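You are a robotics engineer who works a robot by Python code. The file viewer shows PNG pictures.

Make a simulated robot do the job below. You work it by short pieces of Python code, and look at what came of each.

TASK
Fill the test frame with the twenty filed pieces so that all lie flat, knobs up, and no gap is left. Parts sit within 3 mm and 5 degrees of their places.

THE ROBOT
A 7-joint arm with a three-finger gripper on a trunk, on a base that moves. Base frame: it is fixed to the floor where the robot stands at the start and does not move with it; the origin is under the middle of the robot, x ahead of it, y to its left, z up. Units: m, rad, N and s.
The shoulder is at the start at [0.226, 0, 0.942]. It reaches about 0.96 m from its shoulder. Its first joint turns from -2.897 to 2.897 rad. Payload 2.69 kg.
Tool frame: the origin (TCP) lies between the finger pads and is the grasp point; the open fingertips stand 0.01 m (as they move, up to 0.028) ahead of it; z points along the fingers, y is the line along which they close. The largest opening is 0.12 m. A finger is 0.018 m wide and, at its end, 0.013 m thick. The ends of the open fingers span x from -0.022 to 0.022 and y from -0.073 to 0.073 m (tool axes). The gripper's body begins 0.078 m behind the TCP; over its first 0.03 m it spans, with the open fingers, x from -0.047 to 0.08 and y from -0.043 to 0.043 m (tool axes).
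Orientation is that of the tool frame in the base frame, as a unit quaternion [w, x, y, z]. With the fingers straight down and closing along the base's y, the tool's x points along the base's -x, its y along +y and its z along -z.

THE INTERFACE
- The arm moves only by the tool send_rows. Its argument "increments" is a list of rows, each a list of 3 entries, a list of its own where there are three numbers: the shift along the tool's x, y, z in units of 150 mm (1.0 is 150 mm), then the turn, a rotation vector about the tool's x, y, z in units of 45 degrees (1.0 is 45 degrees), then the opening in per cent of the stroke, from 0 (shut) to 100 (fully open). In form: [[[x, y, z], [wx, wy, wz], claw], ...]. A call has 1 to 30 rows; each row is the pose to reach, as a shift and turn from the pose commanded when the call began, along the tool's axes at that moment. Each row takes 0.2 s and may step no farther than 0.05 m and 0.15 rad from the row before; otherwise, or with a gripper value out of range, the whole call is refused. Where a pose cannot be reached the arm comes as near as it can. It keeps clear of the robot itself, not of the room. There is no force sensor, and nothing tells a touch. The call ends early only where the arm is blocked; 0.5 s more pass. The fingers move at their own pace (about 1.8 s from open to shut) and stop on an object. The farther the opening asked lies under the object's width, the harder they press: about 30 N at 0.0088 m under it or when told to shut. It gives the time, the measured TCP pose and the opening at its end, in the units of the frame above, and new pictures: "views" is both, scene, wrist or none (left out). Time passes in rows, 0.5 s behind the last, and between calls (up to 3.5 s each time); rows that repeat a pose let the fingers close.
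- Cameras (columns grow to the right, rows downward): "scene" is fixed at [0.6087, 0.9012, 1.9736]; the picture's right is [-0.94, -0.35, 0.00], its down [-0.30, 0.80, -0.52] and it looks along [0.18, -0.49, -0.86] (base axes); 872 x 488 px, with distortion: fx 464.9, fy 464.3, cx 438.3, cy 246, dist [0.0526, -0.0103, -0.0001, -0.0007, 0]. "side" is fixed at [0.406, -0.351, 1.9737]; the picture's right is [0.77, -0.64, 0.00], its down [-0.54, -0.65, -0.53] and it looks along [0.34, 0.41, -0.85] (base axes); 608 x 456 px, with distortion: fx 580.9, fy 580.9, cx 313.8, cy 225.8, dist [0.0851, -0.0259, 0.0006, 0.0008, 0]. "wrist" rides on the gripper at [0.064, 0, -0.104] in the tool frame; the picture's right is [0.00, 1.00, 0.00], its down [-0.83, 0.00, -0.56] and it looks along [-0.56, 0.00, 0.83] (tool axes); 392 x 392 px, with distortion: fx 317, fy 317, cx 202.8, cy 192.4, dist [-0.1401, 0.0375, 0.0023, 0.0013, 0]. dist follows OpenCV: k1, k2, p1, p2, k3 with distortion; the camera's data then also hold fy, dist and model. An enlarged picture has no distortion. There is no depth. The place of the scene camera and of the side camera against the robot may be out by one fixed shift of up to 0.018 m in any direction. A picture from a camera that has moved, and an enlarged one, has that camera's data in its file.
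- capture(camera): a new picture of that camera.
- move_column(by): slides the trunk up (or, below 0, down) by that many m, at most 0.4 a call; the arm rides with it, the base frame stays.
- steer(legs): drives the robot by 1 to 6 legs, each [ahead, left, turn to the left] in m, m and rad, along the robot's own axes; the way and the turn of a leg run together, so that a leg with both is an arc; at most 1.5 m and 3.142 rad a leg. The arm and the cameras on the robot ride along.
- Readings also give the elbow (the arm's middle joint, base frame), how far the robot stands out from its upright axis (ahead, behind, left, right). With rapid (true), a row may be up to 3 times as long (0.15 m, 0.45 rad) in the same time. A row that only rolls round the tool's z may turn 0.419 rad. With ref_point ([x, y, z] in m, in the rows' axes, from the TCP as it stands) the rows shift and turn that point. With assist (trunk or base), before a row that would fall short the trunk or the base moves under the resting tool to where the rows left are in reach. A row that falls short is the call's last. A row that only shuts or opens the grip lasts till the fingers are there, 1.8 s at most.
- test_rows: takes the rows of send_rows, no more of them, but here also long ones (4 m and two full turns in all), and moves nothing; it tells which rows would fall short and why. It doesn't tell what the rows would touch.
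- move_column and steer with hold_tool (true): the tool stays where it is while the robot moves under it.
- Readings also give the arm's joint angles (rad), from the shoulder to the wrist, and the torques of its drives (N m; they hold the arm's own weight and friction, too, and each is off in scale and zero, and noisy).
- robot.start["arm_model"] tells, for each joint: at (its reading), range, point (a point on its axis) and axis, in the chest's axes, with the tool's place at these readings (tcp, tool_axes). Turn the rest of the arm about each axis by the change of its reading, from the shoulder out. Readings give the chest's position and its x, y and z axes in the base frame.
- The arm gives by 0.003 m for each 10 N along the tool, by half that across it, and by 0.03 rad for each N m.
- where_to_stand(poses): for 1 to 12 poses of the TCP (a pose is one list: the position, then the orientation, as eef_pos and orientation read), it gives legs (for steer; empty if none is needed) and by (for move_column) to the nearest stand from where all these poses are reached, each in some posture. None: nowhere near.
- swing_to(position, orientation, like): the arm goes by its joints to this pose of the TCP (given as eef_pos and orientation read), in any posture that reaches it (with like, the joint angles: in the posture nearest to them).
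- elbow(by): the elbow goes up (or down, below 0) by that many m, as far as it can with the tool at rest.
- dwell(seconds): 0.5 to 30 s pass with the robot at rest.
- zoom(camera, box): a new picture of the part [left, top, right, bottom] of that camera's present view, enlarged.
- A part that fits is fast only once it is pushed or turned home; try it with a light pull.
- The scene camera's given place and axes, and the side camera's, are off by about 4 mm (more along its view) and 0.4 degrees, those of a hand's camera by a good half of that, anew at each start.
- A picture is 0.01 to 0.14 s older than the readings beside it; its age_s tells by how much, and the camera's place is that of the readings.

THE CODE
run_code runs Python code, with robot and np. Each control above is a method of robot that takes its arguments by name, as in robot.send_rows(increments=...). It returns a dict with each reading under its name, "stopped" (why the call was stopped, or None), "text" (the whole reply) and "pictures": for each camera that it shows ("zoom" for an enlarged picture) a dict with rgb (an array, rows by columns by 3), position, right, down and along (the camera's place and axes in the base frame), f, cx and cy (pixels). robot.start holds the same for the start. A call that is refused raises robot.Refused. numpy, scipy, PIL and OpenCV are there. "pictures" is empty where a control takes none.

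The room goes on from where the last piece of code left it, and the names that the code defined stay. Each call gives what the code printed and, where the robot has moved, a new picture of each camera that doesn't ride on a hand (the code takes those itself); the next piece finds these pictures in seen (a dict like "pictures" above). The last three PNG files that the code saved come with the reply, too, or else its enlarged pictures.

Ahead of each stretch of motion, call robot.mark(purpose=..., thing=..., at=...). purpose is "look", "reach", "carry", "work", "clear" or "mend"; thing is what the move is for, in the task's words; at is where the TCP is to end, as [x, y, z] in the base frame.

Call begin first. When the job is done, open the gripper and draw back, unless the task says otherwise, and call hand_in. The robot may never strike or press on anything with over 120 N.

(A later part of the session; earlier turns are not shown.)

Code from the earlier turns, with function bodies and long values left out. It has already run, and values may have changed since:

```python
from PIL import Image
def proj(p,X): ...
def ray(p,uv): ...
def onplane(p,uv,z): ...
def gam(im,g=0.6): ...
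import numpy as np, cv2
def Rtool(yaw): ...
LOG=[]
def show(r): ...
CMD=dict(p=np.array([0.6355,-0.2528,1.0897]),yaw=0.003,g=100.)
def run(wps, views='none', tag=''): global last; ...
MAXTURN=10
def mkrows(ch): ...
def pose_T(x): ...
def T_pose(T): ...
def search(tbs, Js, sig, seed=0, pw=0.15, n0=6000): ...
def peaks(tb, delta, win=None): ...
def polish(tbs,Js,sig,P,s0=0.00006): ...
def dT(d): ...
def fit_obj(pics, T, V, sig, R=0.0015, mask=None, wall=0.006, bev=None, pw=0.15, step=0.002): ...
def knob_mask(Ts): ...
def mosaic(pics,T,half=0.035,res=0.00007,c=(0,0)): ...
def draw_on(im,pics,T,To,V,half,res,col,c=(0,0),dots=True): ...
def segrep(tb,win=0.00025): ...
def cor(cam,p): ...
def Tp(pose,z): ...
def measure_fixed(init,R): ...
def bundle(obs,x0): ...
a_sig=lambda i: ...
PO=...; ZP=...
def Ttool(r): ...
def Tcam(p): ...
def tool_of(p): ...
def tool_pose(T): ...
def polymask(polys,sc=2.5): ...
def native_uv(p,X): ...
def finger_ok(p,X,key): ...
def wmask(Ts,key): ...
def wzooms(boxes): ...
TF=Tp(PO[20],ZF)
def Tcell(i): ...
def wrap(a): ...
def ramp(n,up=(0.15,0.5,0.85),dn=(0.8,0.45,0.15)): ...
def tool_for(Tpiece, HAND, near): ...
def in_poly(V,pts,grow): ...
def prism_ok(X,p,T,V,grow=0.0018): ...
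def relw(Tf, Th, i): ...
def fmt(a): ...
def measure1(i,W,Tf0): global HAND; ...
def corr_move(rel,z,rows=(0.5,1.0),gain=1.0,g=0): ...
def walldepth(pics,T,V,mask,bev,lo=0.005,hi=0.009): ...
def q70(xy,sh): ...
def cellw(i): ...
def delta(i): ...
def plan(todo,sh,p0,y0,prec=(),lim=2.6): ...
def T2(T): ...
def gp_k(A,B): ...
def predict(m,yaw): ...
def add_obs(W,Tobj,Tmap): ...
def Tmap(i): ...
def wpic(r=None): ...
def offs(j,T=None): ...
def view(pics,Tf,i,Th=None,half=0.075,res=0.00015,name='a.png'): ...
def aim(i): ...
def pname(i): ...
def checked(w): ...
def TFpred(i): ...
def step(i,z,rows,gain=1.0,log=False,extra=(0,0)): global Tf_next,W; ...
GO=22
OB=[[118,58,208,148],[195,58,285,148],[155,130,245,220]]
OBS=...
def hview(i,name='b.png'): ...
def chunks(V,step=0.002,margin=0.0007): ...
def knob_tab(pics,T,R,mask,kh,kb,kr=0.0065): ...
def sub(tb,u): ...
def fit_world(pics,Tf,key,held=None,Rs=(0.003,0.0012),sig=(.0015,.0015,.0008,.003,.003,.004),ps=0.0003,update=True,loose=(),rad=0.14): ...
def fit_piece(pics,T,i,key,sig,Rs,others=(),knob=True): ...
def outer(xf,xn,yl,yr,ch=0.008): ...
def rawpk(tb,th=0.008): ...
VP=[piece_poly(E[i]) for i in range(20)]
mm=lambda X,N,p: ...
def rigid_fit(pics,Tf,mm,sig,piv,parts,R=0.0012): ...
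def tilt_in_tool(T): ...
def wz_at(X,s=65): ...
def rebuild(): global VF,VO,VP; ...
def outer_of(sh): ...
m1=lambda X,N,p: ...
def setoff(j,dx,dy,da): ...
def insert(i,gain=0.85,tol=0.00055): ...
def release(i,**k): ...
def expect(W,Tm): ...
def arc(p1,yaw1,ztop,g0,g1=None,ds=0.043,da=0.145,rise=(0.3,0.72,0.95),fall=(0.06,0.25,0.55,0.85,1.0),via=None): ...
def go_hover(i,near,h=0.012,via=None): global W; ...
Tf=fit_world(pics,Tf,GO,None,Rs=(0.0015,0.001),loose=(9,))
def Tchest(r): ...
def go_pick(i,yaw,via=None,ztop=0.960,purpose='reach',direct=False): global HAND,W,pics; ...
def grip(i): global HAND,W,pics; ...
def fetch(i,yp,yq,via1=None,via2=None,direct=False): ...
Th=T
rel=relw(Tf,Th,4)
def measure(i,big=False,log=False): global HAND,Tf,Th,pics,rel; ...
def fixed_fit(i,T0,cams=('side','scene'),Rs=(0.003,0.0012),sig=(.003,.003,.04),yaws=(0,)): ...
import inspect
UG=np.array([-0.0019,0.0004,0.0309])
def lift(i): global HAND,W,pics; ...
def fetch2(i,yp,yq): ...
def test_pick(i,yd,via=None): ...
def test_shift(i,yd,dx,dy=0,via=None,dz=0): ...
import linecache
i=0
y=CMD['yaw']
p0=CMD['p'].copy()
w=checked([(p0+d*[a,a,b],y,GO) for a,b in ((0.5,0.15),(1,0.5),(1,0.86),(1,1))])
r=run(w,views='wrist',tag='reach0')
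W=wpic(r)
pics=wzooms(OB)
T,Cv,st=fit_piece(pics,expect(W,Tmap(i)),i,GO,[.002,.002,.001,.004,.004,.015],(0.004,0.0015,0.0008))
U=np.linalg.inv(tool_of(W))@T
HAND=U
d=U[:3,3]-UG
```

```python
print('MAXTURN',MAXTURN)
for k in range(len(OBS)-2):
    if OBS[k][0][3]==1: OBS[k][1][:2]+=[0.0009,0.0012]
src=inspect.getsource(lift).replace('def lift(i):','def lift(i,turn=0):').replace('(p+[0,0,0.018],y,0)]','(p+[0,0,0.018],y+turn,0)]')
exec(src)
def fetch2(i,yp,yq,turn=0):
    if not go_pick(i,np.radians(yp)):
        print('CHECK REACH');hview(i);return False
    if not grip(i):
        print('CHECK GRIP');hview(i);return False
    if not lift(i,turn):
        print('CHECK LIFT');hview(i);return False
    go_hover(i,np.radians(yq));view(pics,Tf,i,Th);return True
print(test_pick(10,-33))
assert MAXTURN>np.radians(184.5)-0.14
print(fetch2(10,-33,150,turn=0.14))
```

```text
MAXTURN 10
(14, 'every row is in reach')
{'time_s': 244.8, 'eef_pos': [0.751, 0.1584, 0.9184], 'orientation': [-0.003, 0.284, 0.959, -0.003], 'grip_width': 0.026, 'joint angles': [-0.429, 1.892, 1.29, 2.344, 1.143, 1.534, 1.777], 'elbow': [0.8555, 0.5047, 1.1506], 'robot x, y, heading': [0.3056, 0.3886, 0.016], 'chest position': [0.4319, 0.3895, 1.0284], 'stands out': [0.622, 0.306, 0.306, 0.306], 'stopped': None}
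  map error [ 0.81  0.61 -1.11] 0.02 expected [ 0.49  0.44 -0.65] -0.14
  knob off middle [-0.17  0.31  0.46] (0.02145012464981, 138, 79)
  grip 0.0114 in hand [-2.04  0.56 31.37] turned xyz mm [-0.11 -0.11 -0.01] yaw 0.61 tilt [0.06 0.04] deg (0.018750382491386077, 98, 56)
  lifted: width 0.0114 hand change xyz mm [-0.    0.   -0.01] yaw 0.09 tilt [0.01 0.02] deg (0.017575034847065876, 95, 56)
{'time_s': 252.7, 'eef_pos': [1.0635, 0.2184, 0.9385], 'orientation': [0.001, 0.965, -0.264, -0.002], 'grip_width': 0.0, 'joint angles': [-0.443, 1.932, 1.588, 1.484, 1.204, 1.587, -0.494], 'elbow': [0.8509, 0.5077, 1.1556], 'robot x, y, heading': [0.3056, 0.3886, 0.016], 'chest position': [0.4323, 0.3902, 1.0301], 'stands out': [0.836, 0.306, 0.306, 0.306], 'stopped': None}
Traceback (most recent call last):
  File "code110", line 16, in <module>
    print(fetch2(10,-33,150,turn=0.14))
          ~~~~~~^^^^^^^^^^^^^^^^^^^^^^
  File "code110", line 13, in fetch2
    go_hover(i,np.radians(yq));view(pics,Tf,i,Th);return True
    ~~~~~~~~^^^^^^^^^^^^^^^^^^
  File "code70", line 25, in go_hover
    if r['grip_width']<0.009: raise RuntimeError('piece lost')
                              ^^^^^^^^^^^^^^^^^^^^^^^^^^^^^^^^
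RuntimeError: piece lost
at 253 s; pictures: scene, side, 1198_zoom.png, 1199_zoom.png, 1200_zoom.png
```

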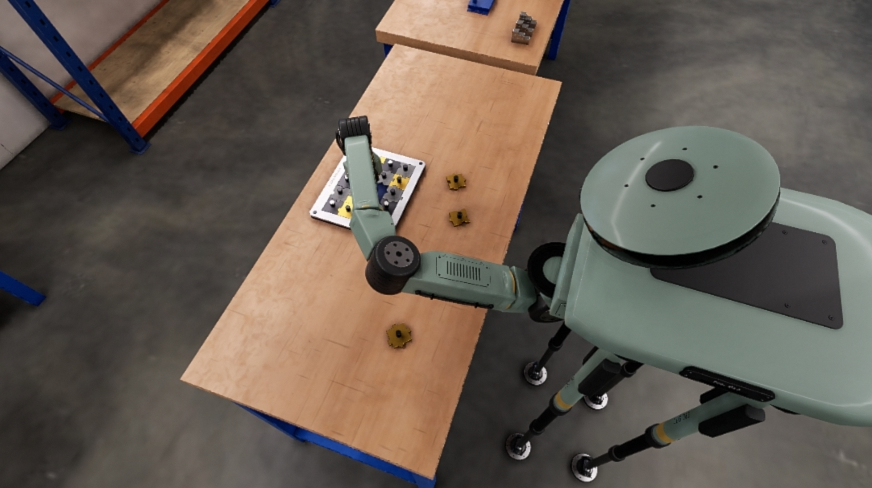

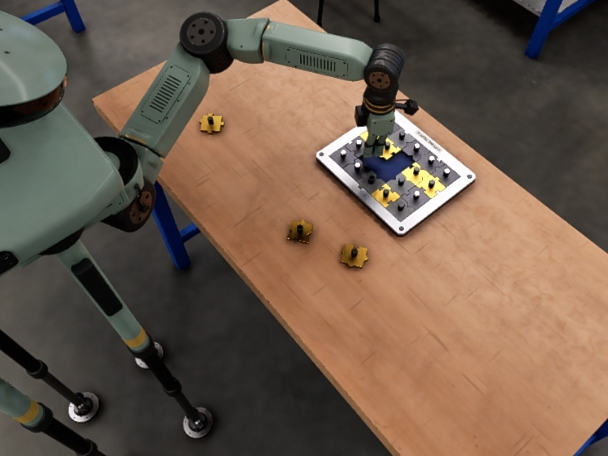

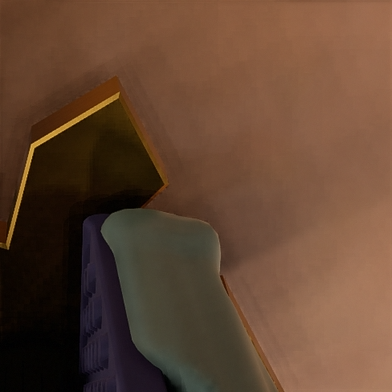

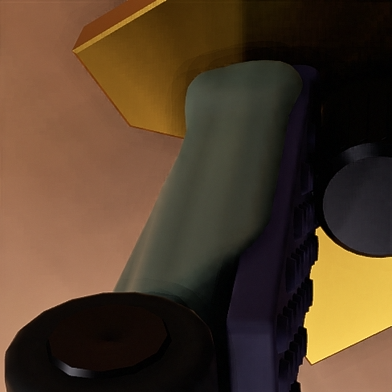

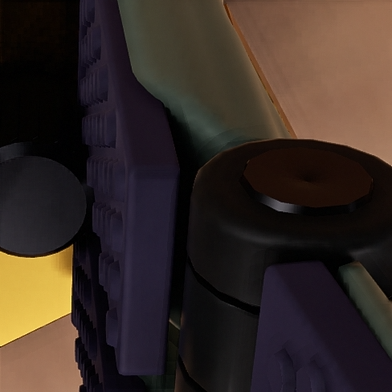

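```python
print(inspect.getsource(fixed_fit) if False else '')
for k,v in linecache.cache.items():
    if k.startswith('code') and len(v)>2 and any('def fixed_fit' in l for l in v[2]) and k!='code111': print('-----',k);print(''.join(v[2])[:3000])
z=robot.zoom(camera='side',box=[270,195,390,285])['pictures']['zoom'];Image.fromarray(gam(z['rgb'],0.7)).save('a.png')
z2=robot.zoom(camera='scene',box=[420,160,500,240])['pictures']['zoom'];Image.fromarray(gam(z2['rgb'],0.7)).save('b.png')
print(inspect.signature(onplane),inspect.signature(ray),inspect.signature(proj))
```

```text
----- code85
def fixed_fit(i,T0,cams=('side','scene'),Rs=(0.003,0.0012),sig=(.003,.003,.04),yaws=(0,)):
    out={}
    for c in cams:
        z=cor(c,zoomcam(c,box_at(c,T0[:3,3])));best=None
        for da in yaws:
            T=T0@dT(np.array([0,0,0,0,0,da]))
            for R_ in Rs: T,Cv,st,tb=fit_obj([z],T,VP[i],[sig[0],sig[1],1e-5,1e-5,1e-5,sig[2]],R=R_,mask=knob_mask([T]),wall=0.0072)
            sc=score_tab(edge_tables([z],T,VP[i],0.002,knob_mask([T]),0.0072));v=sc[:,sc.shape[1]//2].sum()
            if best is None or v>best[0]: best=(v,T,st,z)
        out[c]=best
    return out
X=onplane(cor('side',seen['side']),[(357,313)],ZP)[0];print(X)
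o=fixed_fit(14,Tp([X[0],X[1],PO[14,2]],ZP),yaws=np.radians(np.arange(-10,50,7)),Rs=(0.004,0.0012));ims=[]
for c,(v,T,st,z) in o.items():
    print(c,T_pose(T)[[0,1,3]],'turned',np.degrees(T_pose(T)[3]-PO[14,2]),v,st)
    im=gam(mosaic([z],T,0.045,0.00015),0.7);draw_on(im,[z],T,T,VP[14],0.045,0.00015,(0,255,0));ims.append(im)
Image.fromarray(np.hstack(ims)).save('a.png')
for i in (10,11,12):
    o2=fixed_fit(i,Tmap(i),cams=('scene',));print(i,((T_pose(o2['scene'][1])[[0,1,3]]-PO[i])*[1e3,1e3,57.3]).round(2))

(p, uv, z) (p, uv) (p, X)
at 253 s; pictures: a.png, b.png
```

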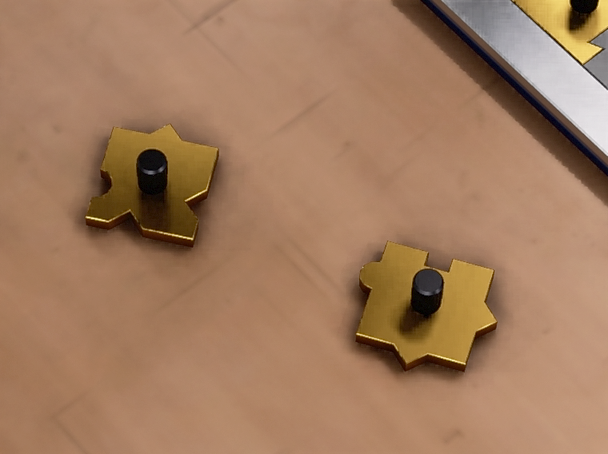

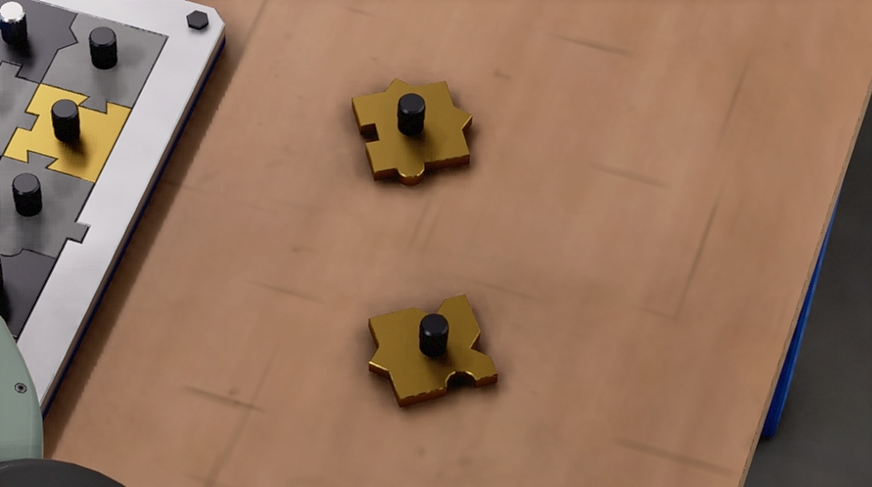

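```python
X=onplane(cor('side',seen['side']),[(300,231.5)],ZP)[0];print(X)
o=fixed_fit(10,Tp([X[0],X[1],PO[10,2]],ZP),yaws=np.radians(np.arange(0,70,7)),Rs=(0.004,0.0012));ims=[];res10=[]
for c,(v,T,st,z) in o.items():
    print(c,T_pose(T)[[0,1,3]],'turned',np.degrees(T_pose(T)[3]-PO[10,2]),v,st);res10.append(T_pose(T)[[0,1,3]])
    im=gam(mosaic([z],T,0.045,0.00015),0.7);draw_on(im,[z],T,T,VP[10],0.045,0.00015,(0,255,0));ims.append(im)
Image.fromarray(np.hstack(ims)).save('a.png')
for i in (11,3):
    o2=fixed_fit(i,Tmap(i),cams=('scene','side'));print(i,[((T_pose(o2[c][1])[[0,1,3]]-PO[i])*[1e3,1e3,57.3]).round(2) for c in o2])
# replay the commanded path
keep=dict(CMD)
for nm in ('10','14'):
    idx=[k for k,l in enumerate(LOG) if l[0]=='hover'+nm][0];c0=LOG[idx-1][1];c1=LOG[idx][1]
    CMD.update(c0);w=arc(c1['p'],c1['yaw'],0.966,0,rise=(0.2,0.62,0.92),fall=(0.04,0.2,0.5,0.85,1.0))
    print(nm,len(w))
    for p,y,g in w[:9]: print('   ',p.round(4),round(np.degrees(y),1))
CMD.update(keep);print(CMD)
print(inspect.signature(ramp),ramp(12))
```

```text
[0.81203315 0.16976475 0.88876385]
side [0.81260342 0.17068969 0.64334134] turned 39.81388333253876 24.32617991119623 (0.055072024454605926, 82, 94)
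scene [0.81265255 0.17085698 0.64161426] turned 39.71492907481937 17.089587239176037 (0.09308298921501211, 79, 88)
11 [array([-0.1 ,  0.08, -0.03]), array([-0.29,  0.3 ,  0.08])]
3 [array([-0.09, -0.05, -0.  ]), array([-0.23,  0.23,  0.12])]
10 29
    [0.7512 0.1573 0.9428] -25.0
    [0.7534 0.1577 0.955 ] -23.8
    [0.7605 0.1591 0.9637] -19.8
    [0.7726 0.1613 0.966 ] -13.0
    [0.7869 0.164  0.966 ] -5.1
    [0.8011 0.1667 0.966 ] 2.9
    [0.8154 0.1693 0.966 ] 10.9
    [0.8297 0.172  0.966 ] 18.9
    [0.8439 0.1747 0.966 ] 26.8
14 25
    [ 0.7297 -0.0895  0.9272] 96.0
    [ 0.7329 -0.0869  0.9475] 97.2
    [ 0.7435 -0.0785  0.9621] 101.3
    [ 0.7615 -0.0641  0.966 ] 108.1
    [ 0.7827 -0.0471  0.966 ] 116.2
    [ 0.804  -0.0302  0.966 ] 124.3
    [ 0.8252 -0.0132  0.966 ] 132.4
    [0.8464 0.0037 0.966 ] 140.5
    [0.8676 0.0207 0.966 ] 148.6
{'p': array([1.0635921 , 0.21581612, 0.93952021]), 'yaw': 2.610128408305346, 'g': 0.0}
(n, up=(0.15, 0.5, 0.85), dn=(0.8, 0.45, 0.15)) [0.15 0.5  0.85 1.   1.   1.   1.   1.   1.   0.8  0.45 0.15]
at 253 s; pictures: a.png
```

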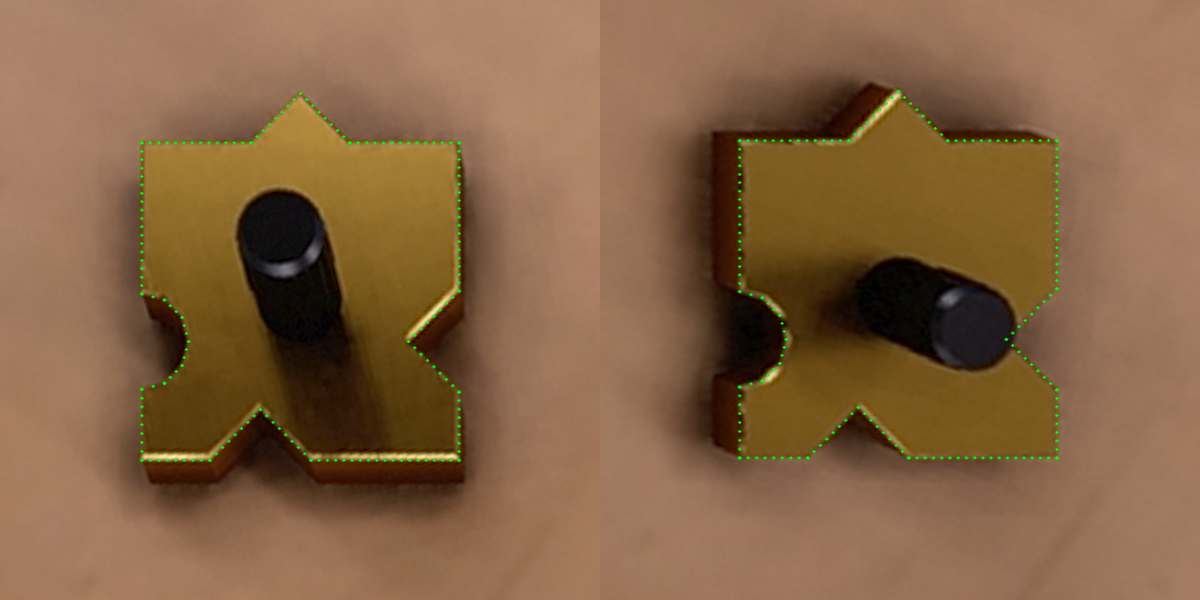

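```python
PO[10]=np.mean(res10,axis=0);print(PO[10],np.degrees(delta(10)))
def carry_rows(i,near,pw=1.8,h=0.012,s_top=0.42):
    Tt=TF@Tcell(i);_,y=tool_for(Tt,HAND,near);e,ey=predict(Tt[:3,3],y)
    a=T_pose(Tt);a[:3]+=e;a[:2]+=aim(i);a[3]+=ey;p1,y1=tool_for(pose_T(a),HAND,near)
    p0=CMD['p'].copy();y0=CMD['yaw'];L=np.linalg.norm(p1[:2]-p0[:2]);n=6
    while True:
        v=ramp(n);v/=v.sum();vs=ramp(n)*((np.arange(n)+1)/n)**(pw-1);vs/=vs.sum()
        if v.max()*abs(y1-y0)<=0.142 and vs.max()*L<=0.043: break
        n+=1
    u=np.r_[0,np.cumsum(v),1,1,1];s=np.r_[0,np.cumsum(vs),1,1,1];N=len(u);zt=0.966
    f=np.interp(s,[0,s_top],[0.33,1.0]);f[0]=0.1;f[1]=min(f[1],0.26);z=p0[2]+(zt-p0[2])*f
    for j,b in enumerate((0.04,0.2,0.5,0.85,1.0)): z[N-5+j]=zt+(p1[2]+h-zt)*b
    return [(np.r_[p0[:2]+(p1[:2]-p0[:2])*s[j],z[j]],y0+(y1-y0)*u[j],0) for j in range(N)],p1
def carry2(i,near,**k):
    global W
    w,p1=carry_rows(i,near,**k);checked(w)
    robot.mark(purpose='carry',thing=pname(i),at=p1.round(4).tolist())
    r=run(w,views='wrist',tag='hover%d'%i);W=wpic(r);show(r)
    if r['grip_width']<0.009: raise RuntimeError('piece lost')
    measure(i,big=True,log=True);view(pics,Tf,i,Th)
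# reach: fingers open on the way
ok=go_pick(10,np.radians(110),purpose='mend');print(ok)
if ok: ok=grip(10)
hview(10)
w,p1=carry_rows(10,np.radians(253))
for p,y,g in w: print(p.round(4),round(np.degrees(y),1))
print(robot.test_rows(increments=mkrows(w))['text'])
```

```text
[0.81262799 0.17077334 0.6424778 ] 143.56097733900233
{'time_s': 256.0, 'eef_pos': [0.8118, 0.1745, 0.9178], 'orientation': [0.003, 0.818, -0.575, -0.001], 'grip_width': 0.026, 'joint angles': [-0.527, 1.888, 1.337, 2.244, 1.175, 1.543, -0.511], 'elbow': [0.8418, 0.5356, 1.1509], 'robot x, y, heading': [0.3056, 0.3886, 0.016], 'chest position': [0.4322, 0.3902, 1.0298], 'stands out': [0.605, 0.306, 0.306, 0.306], 'stopped': None}
  map error [-2.5   2.64 -2.02] 0.21 expected [-2.09  4.15 -0.78] -0.12
  knob off middle [1.28 0.9  1.24] (0.017296038778303918, 126, 77)
True
  grip 0.0122 in hand [-0.64  0.11 31.93] turned xyz mm [ 1.15 -0.33  0.2 ] yaw 0.72 tilt [-0.04 -0.  ] deg (0.017360546655282267, 110, 63)
[0.8116 0.1733 0.9236] 110.0
[0.8119 0.1733 0.9311] 111.2
[0.8137 0.1736 0.9351] 115.2
[0.818  0.1743 0.9364] 121.9
[0.8244 0.1754 0.9383] 129.9
[0.8321 0.1766 0.9406] 137.9
[0.841  0.178  0.9432] 145.8
[0.851  0.1796 0.9462] 153.8
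[0.8621 0.1814 0.9496] 161.8
[0.8744 0.1834 0.9532] 169.7
[0.8877 0.1856 0.9572] 177.7
[0.9021 0.1879 0.9615] 185.7
[0.9175 0.1904 0.966 ] 193.6
[0.934 0.193 0.966] 201.6
[0.9514 0.1958 0.966 ] 209.6
[0.9698 0.1988 0.966 ] 217.5
[0.9892 0.2019 0.966 ] 225.5
[1.0096 0.2052 0.966 ] 233.5
[1.0309 0.2087 0.966 ] 241.4
[1.0488 0.2115 0.966 ] 247.8
[1.0592 0.2132 0.965 ] 251.4
[1.0628 0.2138 0.9608] 252.6
[1.0628 0.2138 0.953 ] 252.6
[1.0628 0.2138 0.9439] 252.6
[1.0628 0.2138 0.94  ] 252.6
every row is in reach
at 257 s; pictures: scene, side, b.png
```

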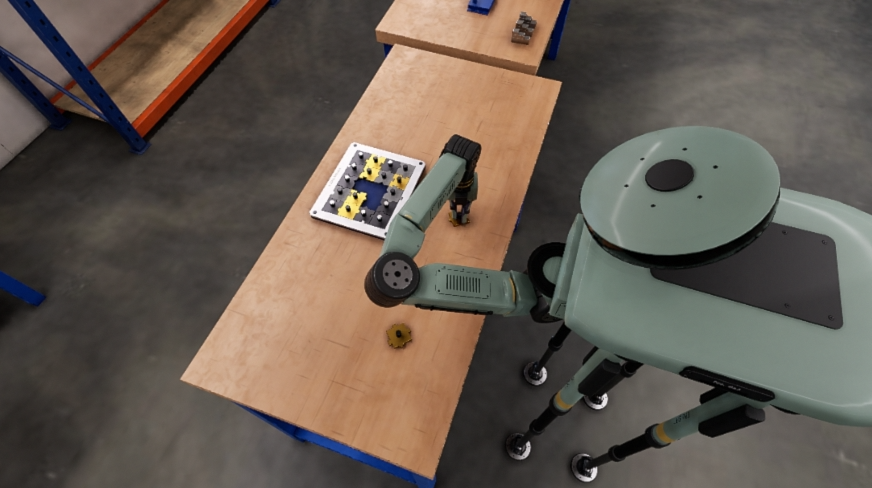

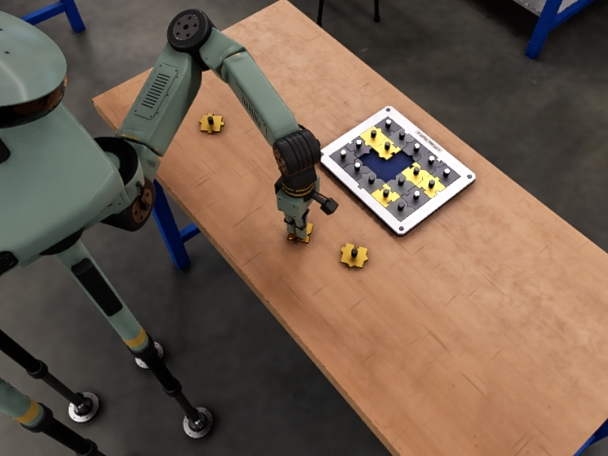

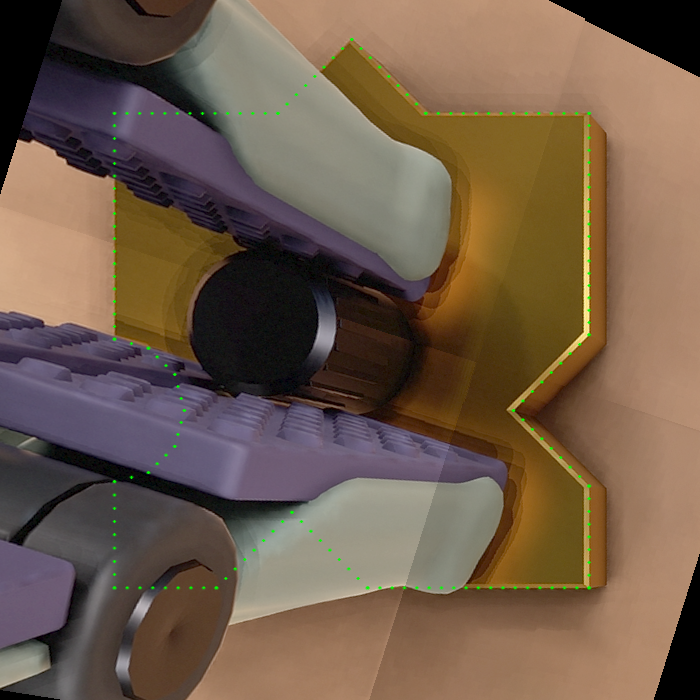

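```python
carry2(10,np.radians(253))
```

```text
{'time_s': 262.0, 'eef_pos': [1.0619, 0.2143, 0.9389], 'orientation': [0.0, 0.807, 0.591, -0.002], 'grip_width': 0.0122, 'joint angles': [-0.442, 1.908, 1.555, 1.487, 1.234, 1.611, -2.306], 'elbow': [0.8518, 0.5069, 1.1486], 'robot x, y, heading': [0.3056, 0.3886, 0.016], 'chest position': [0.4324, 0.3904, 1.028], 'stands out': [0.804, 0.306, 0.306, 0.306], 'stopped': None}
  hand change xyz mm [-0.06  0.14  0.02] yaw 1.86 tilt [0.01 0.22] deg (0.02094124140149379, 106, 62)
  world [2.80e-02 7.94e+02 7.33e+02] sd mm [0.06 0.03 0.06] frame pts 88 0:k32a24[0.18, -0.57, -0.1] 2:e18a23[-0.05, -0.08, -0.4] 5:e24a21[0.59, -0.5, -0.7] 7:e10a11[0.2, 0.5, -0.2] 8:a54[0.3, 0.28, 0.2] 9:e4[-0.22, 0.2, 0.0] 12:k32e4a42[0.44, -0.26, 0.2] 13:a9[-0.06, 0.16, 0.2] 14:k32e16a53[0.42, 0.1, 0.2] 15:a23[0.31, -0.16, -0.0] 16:k32a49[-0.24, 0.16, -0.2] 17:k20a45[0.33, -0.05, -0.1] 19:a33[-0.12, -0.16, -0.9]
  map error [-1.36 -1.63 -0.47] 0.03 expected [-1.98 -0.58 -0.56] -0.05
  rel xyz mm [-0.37  0.85 11.93] yaw 1.78 tilt [0.04 0.2 ] deg aim [ 0.19 -0.14] torques [-0.73, 14.14, -10.51, -3.01, 0.12, -0.02, -0.07]
at 262 s; pictures: scene, side, a.png
```

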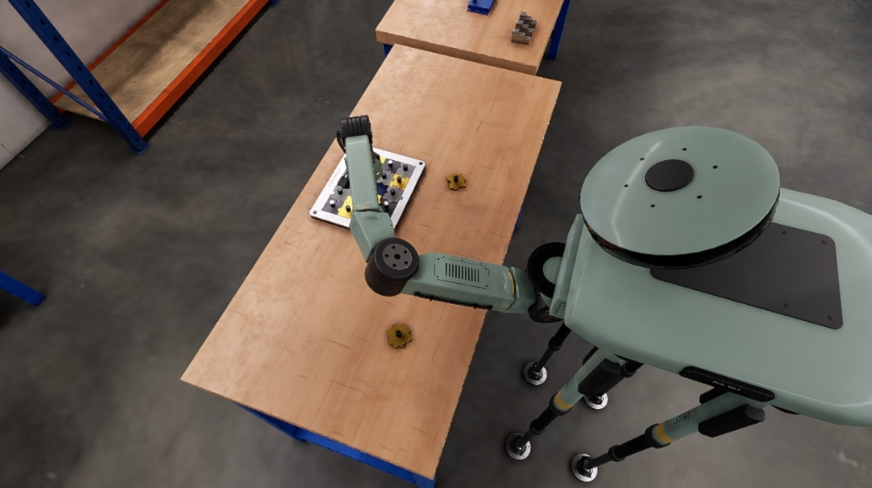

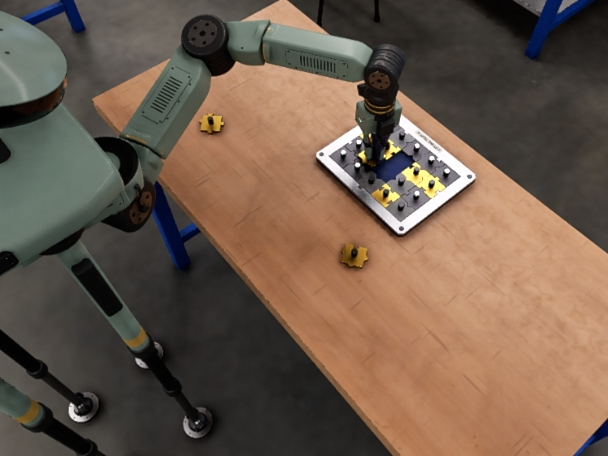

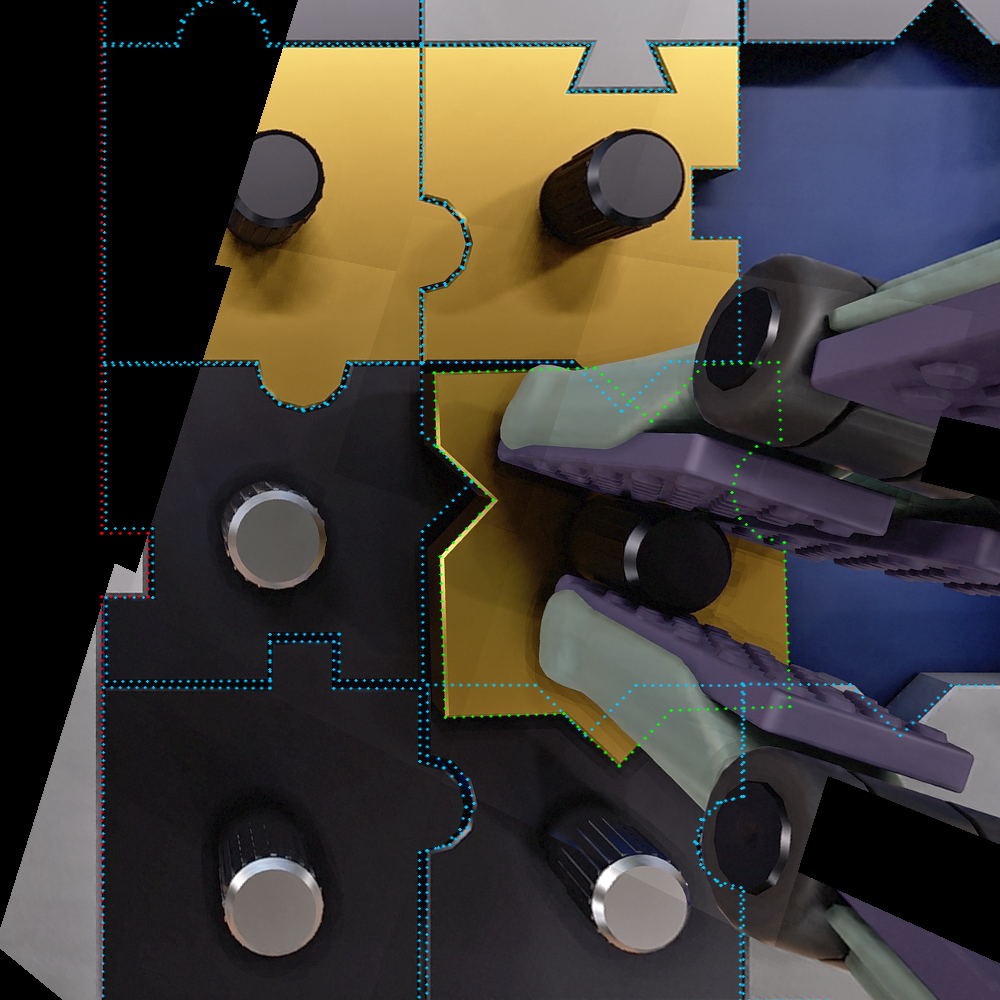

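```python
step(10,0.0014,(0.06,0.25,0.55,0.85,1.0),gain=0.9);view(pics,Tf,10,Th)
```

```text
hand change xyz mm [-0.02  0.01 -0.  ] yaw 0.13 tilt [-0.06  0.15] deg (0.01762818561550443, 105, 62)
  world [3.00e-02 7.80e+02 6.72e+02] sd mm [0.05 0.03 0.06] frame pts 80 0:k28a27[-0.11, -0.73, 0.0] 2:e21a20[0.03, -0.1, -0.1] 5:e24a15[0.39, -0.37, -0.1] 7:e10a6[0.28, -0.37, -0.7] 8:a48[0.33, 0.27, 0.2] 12:k32e5a41[0.5, -0.23, 0.8] 14:k32e16a53[0.49, 0.08, 0.2] 15:a19[0.35, -0.18, 0.0] 16:k32a50[-0.17, 0.15, -0.2] 17:k16a43[0.4, -0.09, -0.1] 19:a27[-0.12, -0.16, -0.9]
  rel xyz mm [-0.26 -0.94  1.43] yaw 0.21 tilt [0.07 0.06] deg aim [ 0.12 -0.2 ] torques [0.55, 13.84, -10.0, -2.55, 0.15, -0.08, 0.05]
  asked [  0.5   -0.89 -10.53] got [  0.1   -1.79 -10.51]
at 263 s; pictures: scene, side, a.png
```

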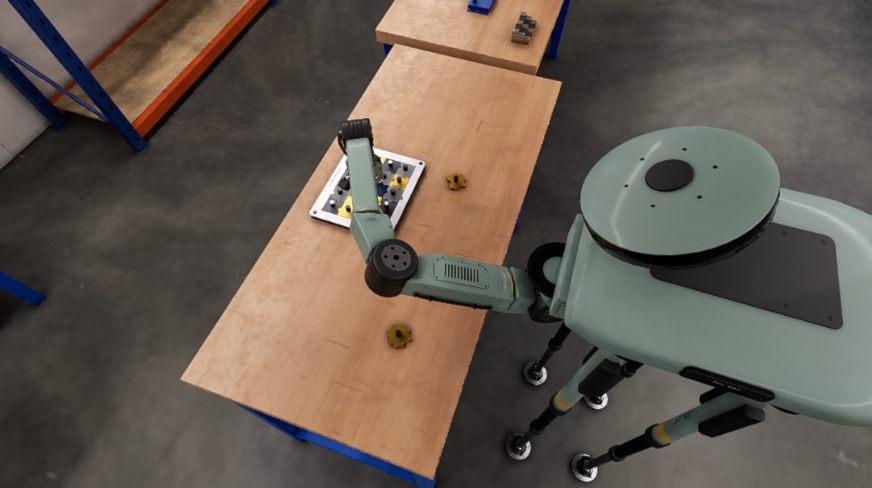

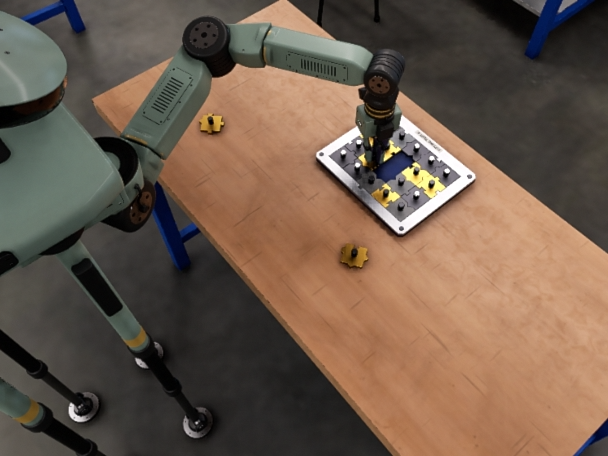

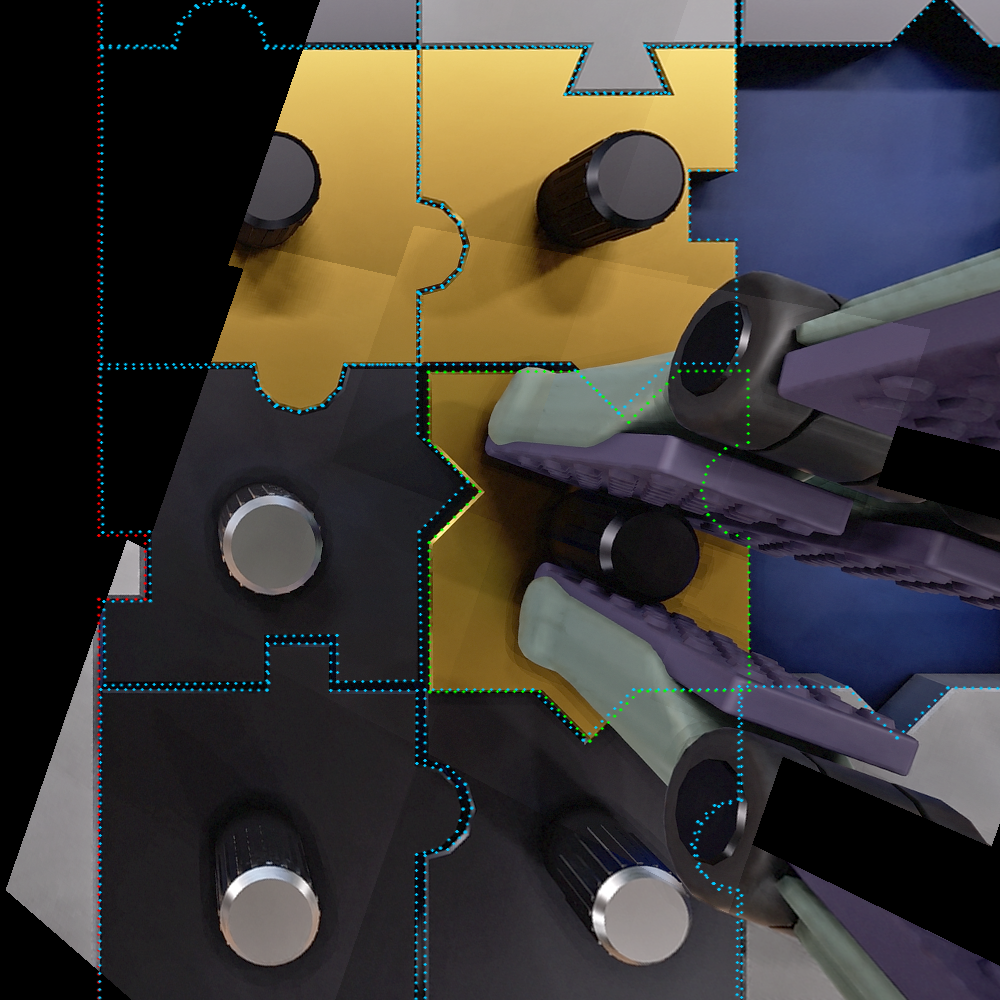

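```python
step(10,0.0001,(0.3,1.0),gain=1.0,extra=(0,0.0002))
if abs(rel[1])<0.0006 and abs(rel[0])<0.0007 and rel[2]<0.0015:
    release(10,gain=0.5);view(pics,Tf,10)
else: view(pics,Tf,10,Th)
```

```text
hand change xyz mm [ 0. -0.  0.] yaw 0.03 tilt [-0.04  0.06] deg (0.016102516055569078, 100, 62)
  world [3.10e-02 7.85e+02 6.65e+02] sd mm [0.05 0.03 0.06] frame pts 82 0:k27a28[-0.12, -0.72, 0.1] 2:e21a18[-0.33, -0.09, -0.2] 5:e24a13[0.41, -0.35, -0.2] 7:e11a6[0.19, -0.52, -0.3] 8:a47[0.34, 0.29, 0.2] 12:k32a40[0.33, 0.04, 1.1] 14:k32e16a53[0.51, 0.09, 0.2] 15:a19[0.36, -0.16, 0.0] 16:k32a50[-0.16, 0.15, -0.2] 17:k18a44[0.41, -0.07, -0.1] 19:a26[-0.07, -0.18, -0.9]
  rel xyz mm [-0.08  0.01  0.02] yaw 0.27 tilt [0.07 0.02] deg aim [ 0.12 -0.19] torques [0.37, 14.27, -10.36, -2.78, 0.05, 0.06, -0.06]
  asked [ 0.37  0.94 -1.33] got [ 0.18  0.94 -1.4 ]
  world [2.70e-02 8.47e+02 7.08e+02] sd mm [0.06 0.03 0.05] frame pts 65 0:k5a28[-0.14, -0.71, 0.1] 2:e6a15[-0.39, -0.14, -0.2] 5:e24a13[0.39, -0.38, -0.1] 7:e21[0.13, -0.58, -0.1] 8:a47[0.32, 0.29, 0.2] 10:k32e13a33[-0.11, -0.04, 0.2] 12:k32a65[0.33, 0.05, 1.1] 14:k32e11a57[0.5, 0.1, 0.2] 15:a19[0.34, -0.17, 0.0] 16:k32a50[-0.17, 0.16, -0.2] 17:k18a44[0.39, -0.06, -0.1] 19:a23[-0.09, -0.2, -0.9]
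  free xyz mm [-0.11 -0.04 -0.03] yaw 0.23 tilt [ 0.07 -0.02] deg (0.018151754923454156, 125, 78)
  kept [-0.11, -0.03, 0.2] (0.01834385070408087, 125, 78)
at 265 s; pictures: scene, side, a.png
```

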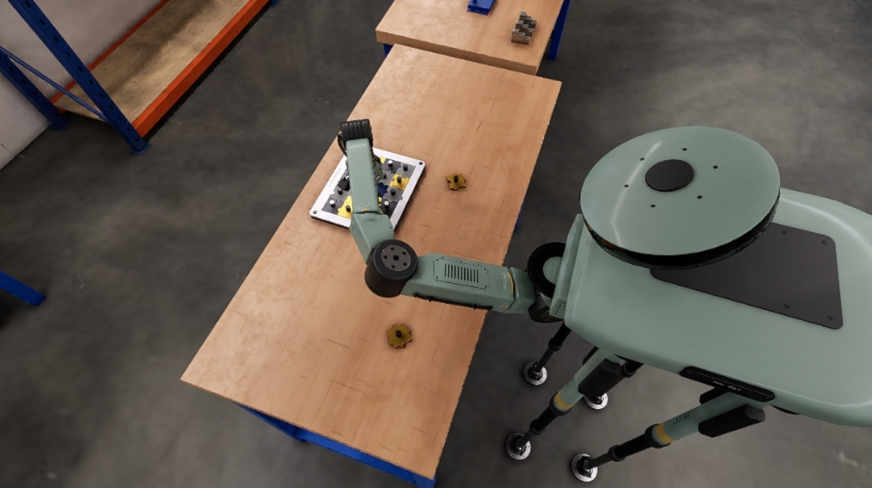

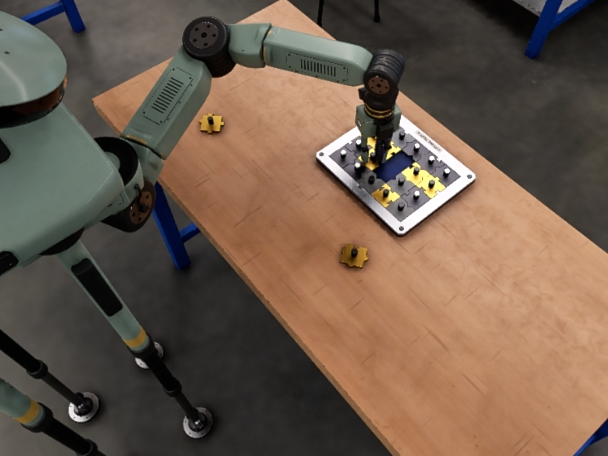

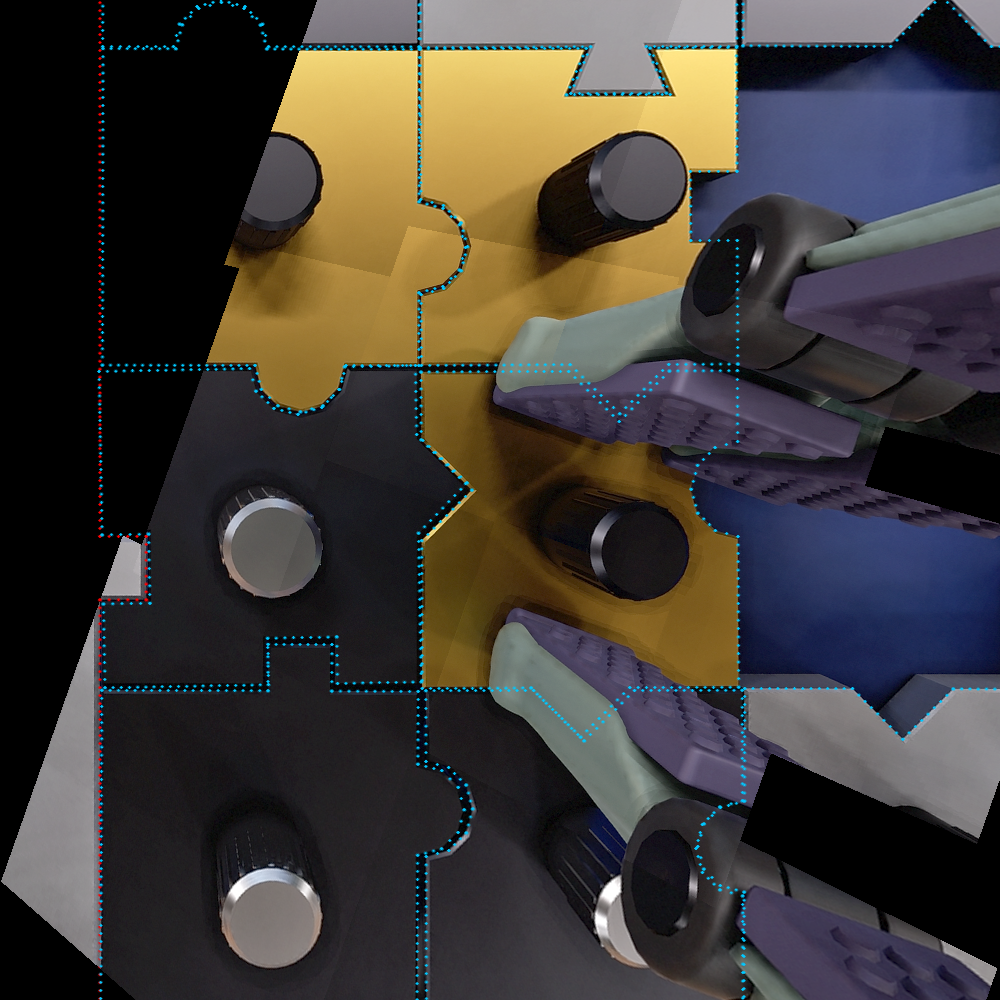

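```python
print(test_pick(3,243))
ok=go_pick(3,np.radians(243))
if ok: ok=grip(3)
if ok: carry2(3,np.radians(105),pw=1.35,s_top=0.33)
else: print('CHECK');hview(3)
```

```text
(17, 'every row is in reach')
{'time_s': 268.7, 'eef_pos': [0.8396, 0.5544, 0.9181], 'orientation': [0.0, 0.854, 0.521, -0.002], 'grip_width': 0.0265, 'joint angles': [-1.648, 1.768, 1.281, 2.262, 1.229, 1.665, -1.744], 'elbow': [0.5355, 0.7449, 1.1121], 'robot x, y, heading': [0.3056, 0.3886, 0.016], 'chest position': [0.4323, 0.3905, 1.0282], 'stands out': [0.587, 0.306, 0.426, 0.306], 'stopped': None}
  map error [-2.09 -1.18  0.14] 0.05 expected [-2.12  0.03  0.34] -0.1
  knob off middle [-1.06  0.57  0.2 ] (0.020074713577007013, 143, 82)
  grip 0.0116 in hand [-2.24  0.58 31.  ] turned xyz mm [-0.56  0.59  0.09] yaw -0.32 tilt [0.03 0.01] deg (0.01663767509919184, 120, 73)
{'time_s': 274.8, 'eef_pos': [1.1113, 0.1667, 0.9371], 'orientation': [0.003, 0.796, -0.605, -0.004], 'grip_width': 0.0, 'joint angles': [-0.22, 1.775, 1.468, 1.175, 1.412, 1.747, 0.335], 'elbow': [0.8852, 0.4404, 1.1052], 'robot x, y, heading': [0.3056, 0.3886, 0.016], 'chest position': [0.4323, 0.3904, 1.0284], 'stands out': [0.854, 0.306, 0.306, 0.318], 'stopped': None}
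Traceback (most recent call last):
  File "code117", line 4, in <module>
    if ok: carry2(3,np.radians(105),pw=1.35,s_top=0.33)
           ~~~~~~^^^^^^^^^^^^^^^^^^^^^^^^^^^^^^^^^^^^^^
  File "code113", line 19, in carry2
    if r['grip_width']<0.009: raise RuntimeError('piece lost')
                              ^^^^^^^^^^^^^^^^^^^^^^^^^^^^^^^^
RuntimeError: piece lost
at 275 s; pictures: scene, side, 1280_zoom.png, 1281_zoom.png, 1282_zoom.png
```

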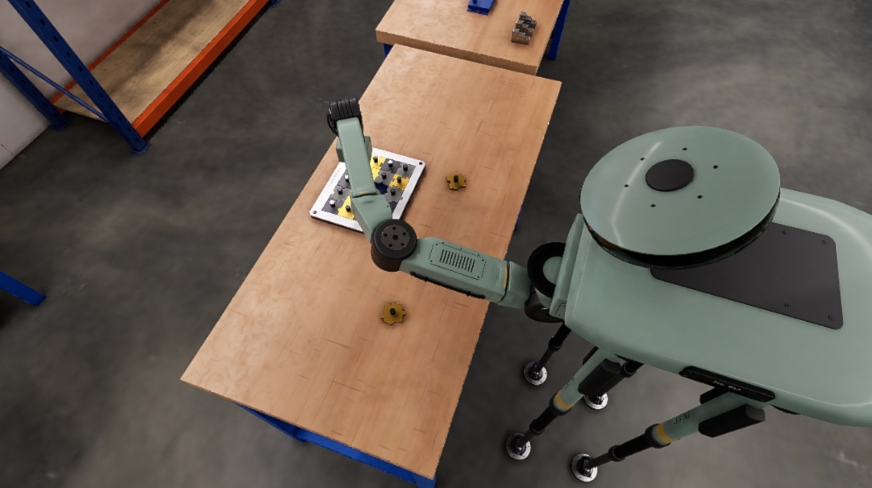

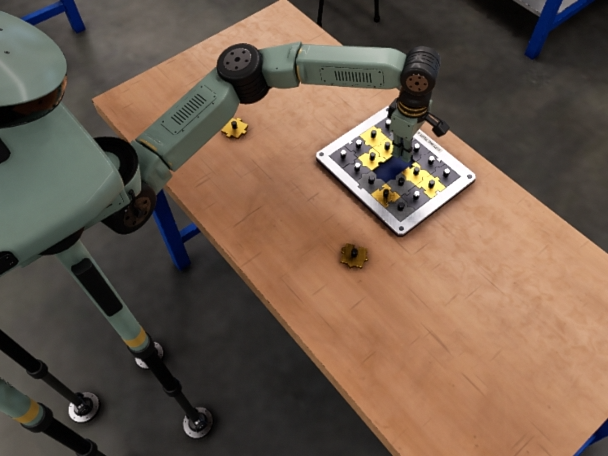

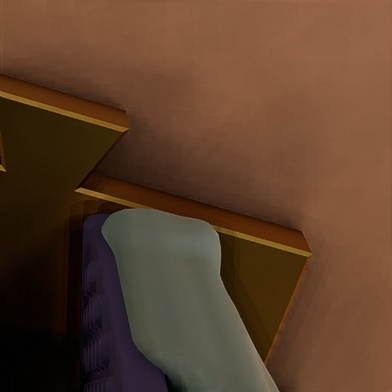

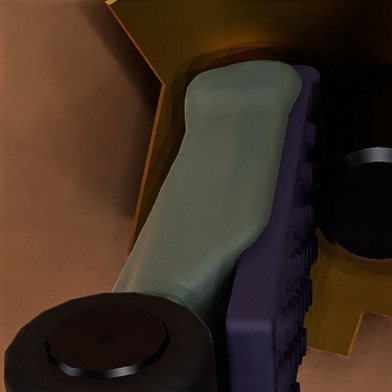

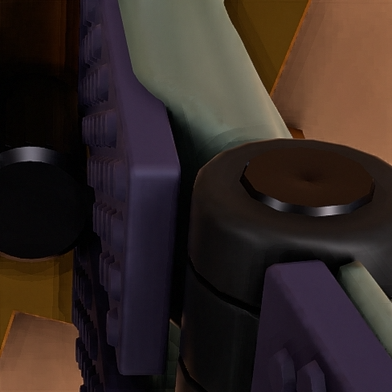

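```python
X=onplane(cor('side',seen['side']),[(235,128)],ZP)[0];print(X)
o=fixed_fit(3,Tp([X[0],X[1],PO[3,2]],ZP),yaws=np.radians(np.arange(-70,5,7)),Rs=(0.004,0.0012));ims=[];res3=[]
for c,(v,T,st,z) in o.items():
    print(c,T_pose(T)[[0,1,3]],'turned',np.degrees(T_pose(T)[3]-PO[3,2]),'moved',np.linalg.norm(T[:2,3]-PO[3,:2]),v,st);res3.append(T_pose(T)[[0,1,3]])
    im=gam(mosaic([z],T,0.045,0.00015),0.7);draw_on(im,[z],T,T,VP[3],0.045,0.00015,(0,255,0));ims.append(im)
Image.fromarray(np.hstack(ims)).save('a.png')
keep=dict(CMD)
CMD.update(LOG[-2][1]);w,_=carry_rows(3,np.radians(105),pw=1.35,s_top=0.33)
for p,y,g in w[:12]: print('   ',p.round(4),round(np.degrees(y),1))
CMD.update(keep);print(CMD)
for tag,c,r in LOG:
    if tag.startswith(('close','hover','lift')): print(tag,r['time_s'],round(np.degrees(c['yaw'])),r['grip_width'],r['joint angles'])
```

```text
[0.87544599 0.50113836 0.88876385]
side [ 0.87572992  0.50346228 -1.1918697 ] turned -26.15678825881053 moved 0.06012639674679537 37.30163847431541 (0.08067421901488483, 90, 110)
scene [ 0.87583515  0.50369271 -1.18897182] turned -25.990751461381247 moved 0.06000456134336281 31.249541722238064 (0.06744746887935361, 100, 110)
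    [0.8383 0.5536 0.9246] 243.0
    [0.8394 0.5521 0.932 ] 241.8
    [0.8441 0.5455 0.9372] 237.7
    [0.8533 0.5325 0.9403] 230.8
    [0.8652 0.5157 0.9444] 222.7
    [0.8781 0.4974 0.9488] 214.6
    [0.8919 0.478  0.9535] 206.4
    [0.9065 0.4575 0.9584] 198.3
    [0.9217 0.436  0.9636] 190.2
    [0.9376 0.4136 0.966 ] 182.1
    [0.954  0.3904 0.966 ] 174.0
    [0.9711 0.3664 0.966 ] 165.8
{'p': array([1.11211222, 0.16756408, 0.93903434]), 'yaw': 1.8453692688830636, 'g': 0.0}
close15 23.1 162 0.0121 [-0.768, 1.876, 1.44, 2.0, 1.239, 1.559, -0.934]
hover15 28.2 24 0.0121 [-0.867, 1.74, 1.435, 1.051, 1.489, 1.777, 2.531]
close18 35.1 26 0.0123 [-0.653, 1.792, 1.478, 1.597, 1.34, 1.655, 1.721]
hover18 41.5 216 0.0119 [-0.684, 1.932, 1.669, 1.272, 1.197, 1.588, -1.211]
hover18 42.0 216 0.0119 [-0.684, 1.927, 1.672, 1.276, 1.201, 1.583, -1.213]
close19 47.9 215 0.0117 [-0.405, 1.887, 1.719, 1.145, 1.223, 1.567, -1.328]
hover19 50.7 210 0.0117 [-0.754, 1.908, 1.663, 1.257, 1.22, 1.592, -1.009]
close13 57.6 209 0.0111 [-0.841, 1.871, 1.299, 2.351, 1.168, 1.543, -2.053]
hover13 60.9 156 0.0111 [-1.101, 1.77, 1.351, 1.859, 1.314, 1.719, -0.384]
close17 68.0 157 0.0118 [-0.464, 1.904, 1.389, 2.178, 1.196, 1.522, -1.33]
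hover17 73.0 197 0.0118 [-1.038, 1.768, 1.443, 1.319, 1.405, 1.74, -0.607]
close8 79.5 200 0.0117 [-1.655, 1.77, 1.354, 2.054, 1.293, 1.669, -0.78]
hover8 84.1 85 0.0117 [-0.841, 1.749, 1.445, 1.138, 1.459, 1.761, 1.337]
close9 91.3 86 0.0111 [-2.08, 1.433, 1.124, 2.262, 1.382, 2.002, 1.447]
hover9 97.0 250 0.0 [-1.007, 1.892, 1.492, 1.677, 1.239, 1.613, -1.918]
close9 102.2 252 0.0115 [-2.084, 1.426, 1.136, 2.272, 1.395, 1.997, -1.452]
lift9 103.1 252 0.0115 [-2.077, 1.445, 1.11, 2.264, 1.363, 2.005, -1.457]
hover9 109.5 52 0.0115 [-0.99, 1.789, 1.412, 1.669, 1.333, 1.707, 1.527]
close6 122.1 55 0.0115 [-1.018, 1.773, 1.424, 1.749, 1.34, 1.676, 1.44]
hover6 126.2 140 0.0115 [-0.016, 1.913, 1.709, 1.084, 1.204, 1.613, -0.33]
close5 133.0 130 0.012 [-0.764, 1.838, 1.648, 1.093, 1.297, 1.63, 0.564]
hover5 138.1 270 0.012 [-0.169, 1.955, 1.787, 1.082, 1.129, 1.569, -2.429]
close4 145.2 270 0.0115 [-1.241, 1.861, 1.527, 1.634, 1.274, 1.592, -1.96]
hover4 151.3 95 0.0114 [-0.143, 1.77, 1.415, 1.503, 1.377, 1.733, 0.11]
close14 157.9 96 0.0125 [0.354, 1.831, 1.484, 1.721, 1.299, 1.616, -0.609]
hover14 163.4 241 0.0 [-0.408, 1.902, 1.58, 1.407, 1.237, 1.613, -2.058]
close1 169.0 241 0.0121 [-2.087, 1.504, 1.131, 2.375, 1.285, 1.922, -1.377]
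hover1 175.2 65 0.0112 [-0.096, 1.798, 1.478, 1.312, 1.372, 1.716, 0.773]
close14 181.7 63 0.0115 [0.197, 1.861, 1.482, 1.791, 1.269, 1.587, 0.054]
hover14 186.8 196 0.0115 [-0.414, 1.918, 1.595, 1.414, 1.225, 1.599, -1.26]
close2 194.0 200 0.0117 [-1.787, 1.794, 1.389, 1.962, 1.29, 1.653, -0.541]
hover2 198.8 172 0.0117 [-0.164, 1.885, 1.616, 1.227, 1.257, 1.628, -0.911]
close12 205.4 174 0.0113 [0.068, 1.899, 1.407, 2.091, 1.21, 1.539, -2.065]
hover12 211.5 -1 0.0113 [-0.59, 1.78, 1.396, 1.658, 1.342, 1.723, 2.07]
close7 217.2 0 0.0117 [-1.155, 1.747, 1.325, 2.094, 1.29, 1.691, 2.173]
lift7 218.0 0 0.0117 [-1.15, 1.77, 1.288, 2.075, 1.253, 1.714, 2.173]
hover7 223.0 130 0.0117 [-0.426, 1.887, 1.478, 1.71, 1.244, 1.613, -0.421]
close0 232.8 136 0.0118 [-2.091, 1.618, 1.246, 2.101, 1.358, 1.827, 0.738]
lift0 233.6 136 0.0118 [-2.084, 1.642, 1.211, 2.079, 1.323, 1.847, 0.74]
hover0 239.5 -32 0.0118 [-0.497, 1.773, 1.384, 1.681, 1.34, 1.73, 2.503]
close10 245.8 -33 0.0114 [-0.429, 1.892, 1.288, 2.344, 1.143, 1.534, 1.777]
lift10 246.7 -25 0.0114 [-0.433, 1.895, 1.244, 2.323, 1.11, 1.567, 1.648]
hover10 252.7 150 0.0 [-0.443, 1.932, 1.588, 1.484, 1.204, 1.587, -0.494]
close10 256.7 110 0.0122 [-0.527, 1.89, 1.337, 2.244, 1.175, 1.543, -0.511]
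hover10 262.0 253 0.0122 [-0.442, 1.908, 1.555, 1.487, 1.234, 1.611, -2.306]
close3 269.7 243 0.0116 [-1.648, 1.768, 1.281, 2.262, 1.229, 1.665, -1.744]
hover3 274.8 106 0.0 [-0.22, 1.775, 1.468, 1.175, 1.412, 1.747, 0.335]
at 275 s; pictures: a.png
```

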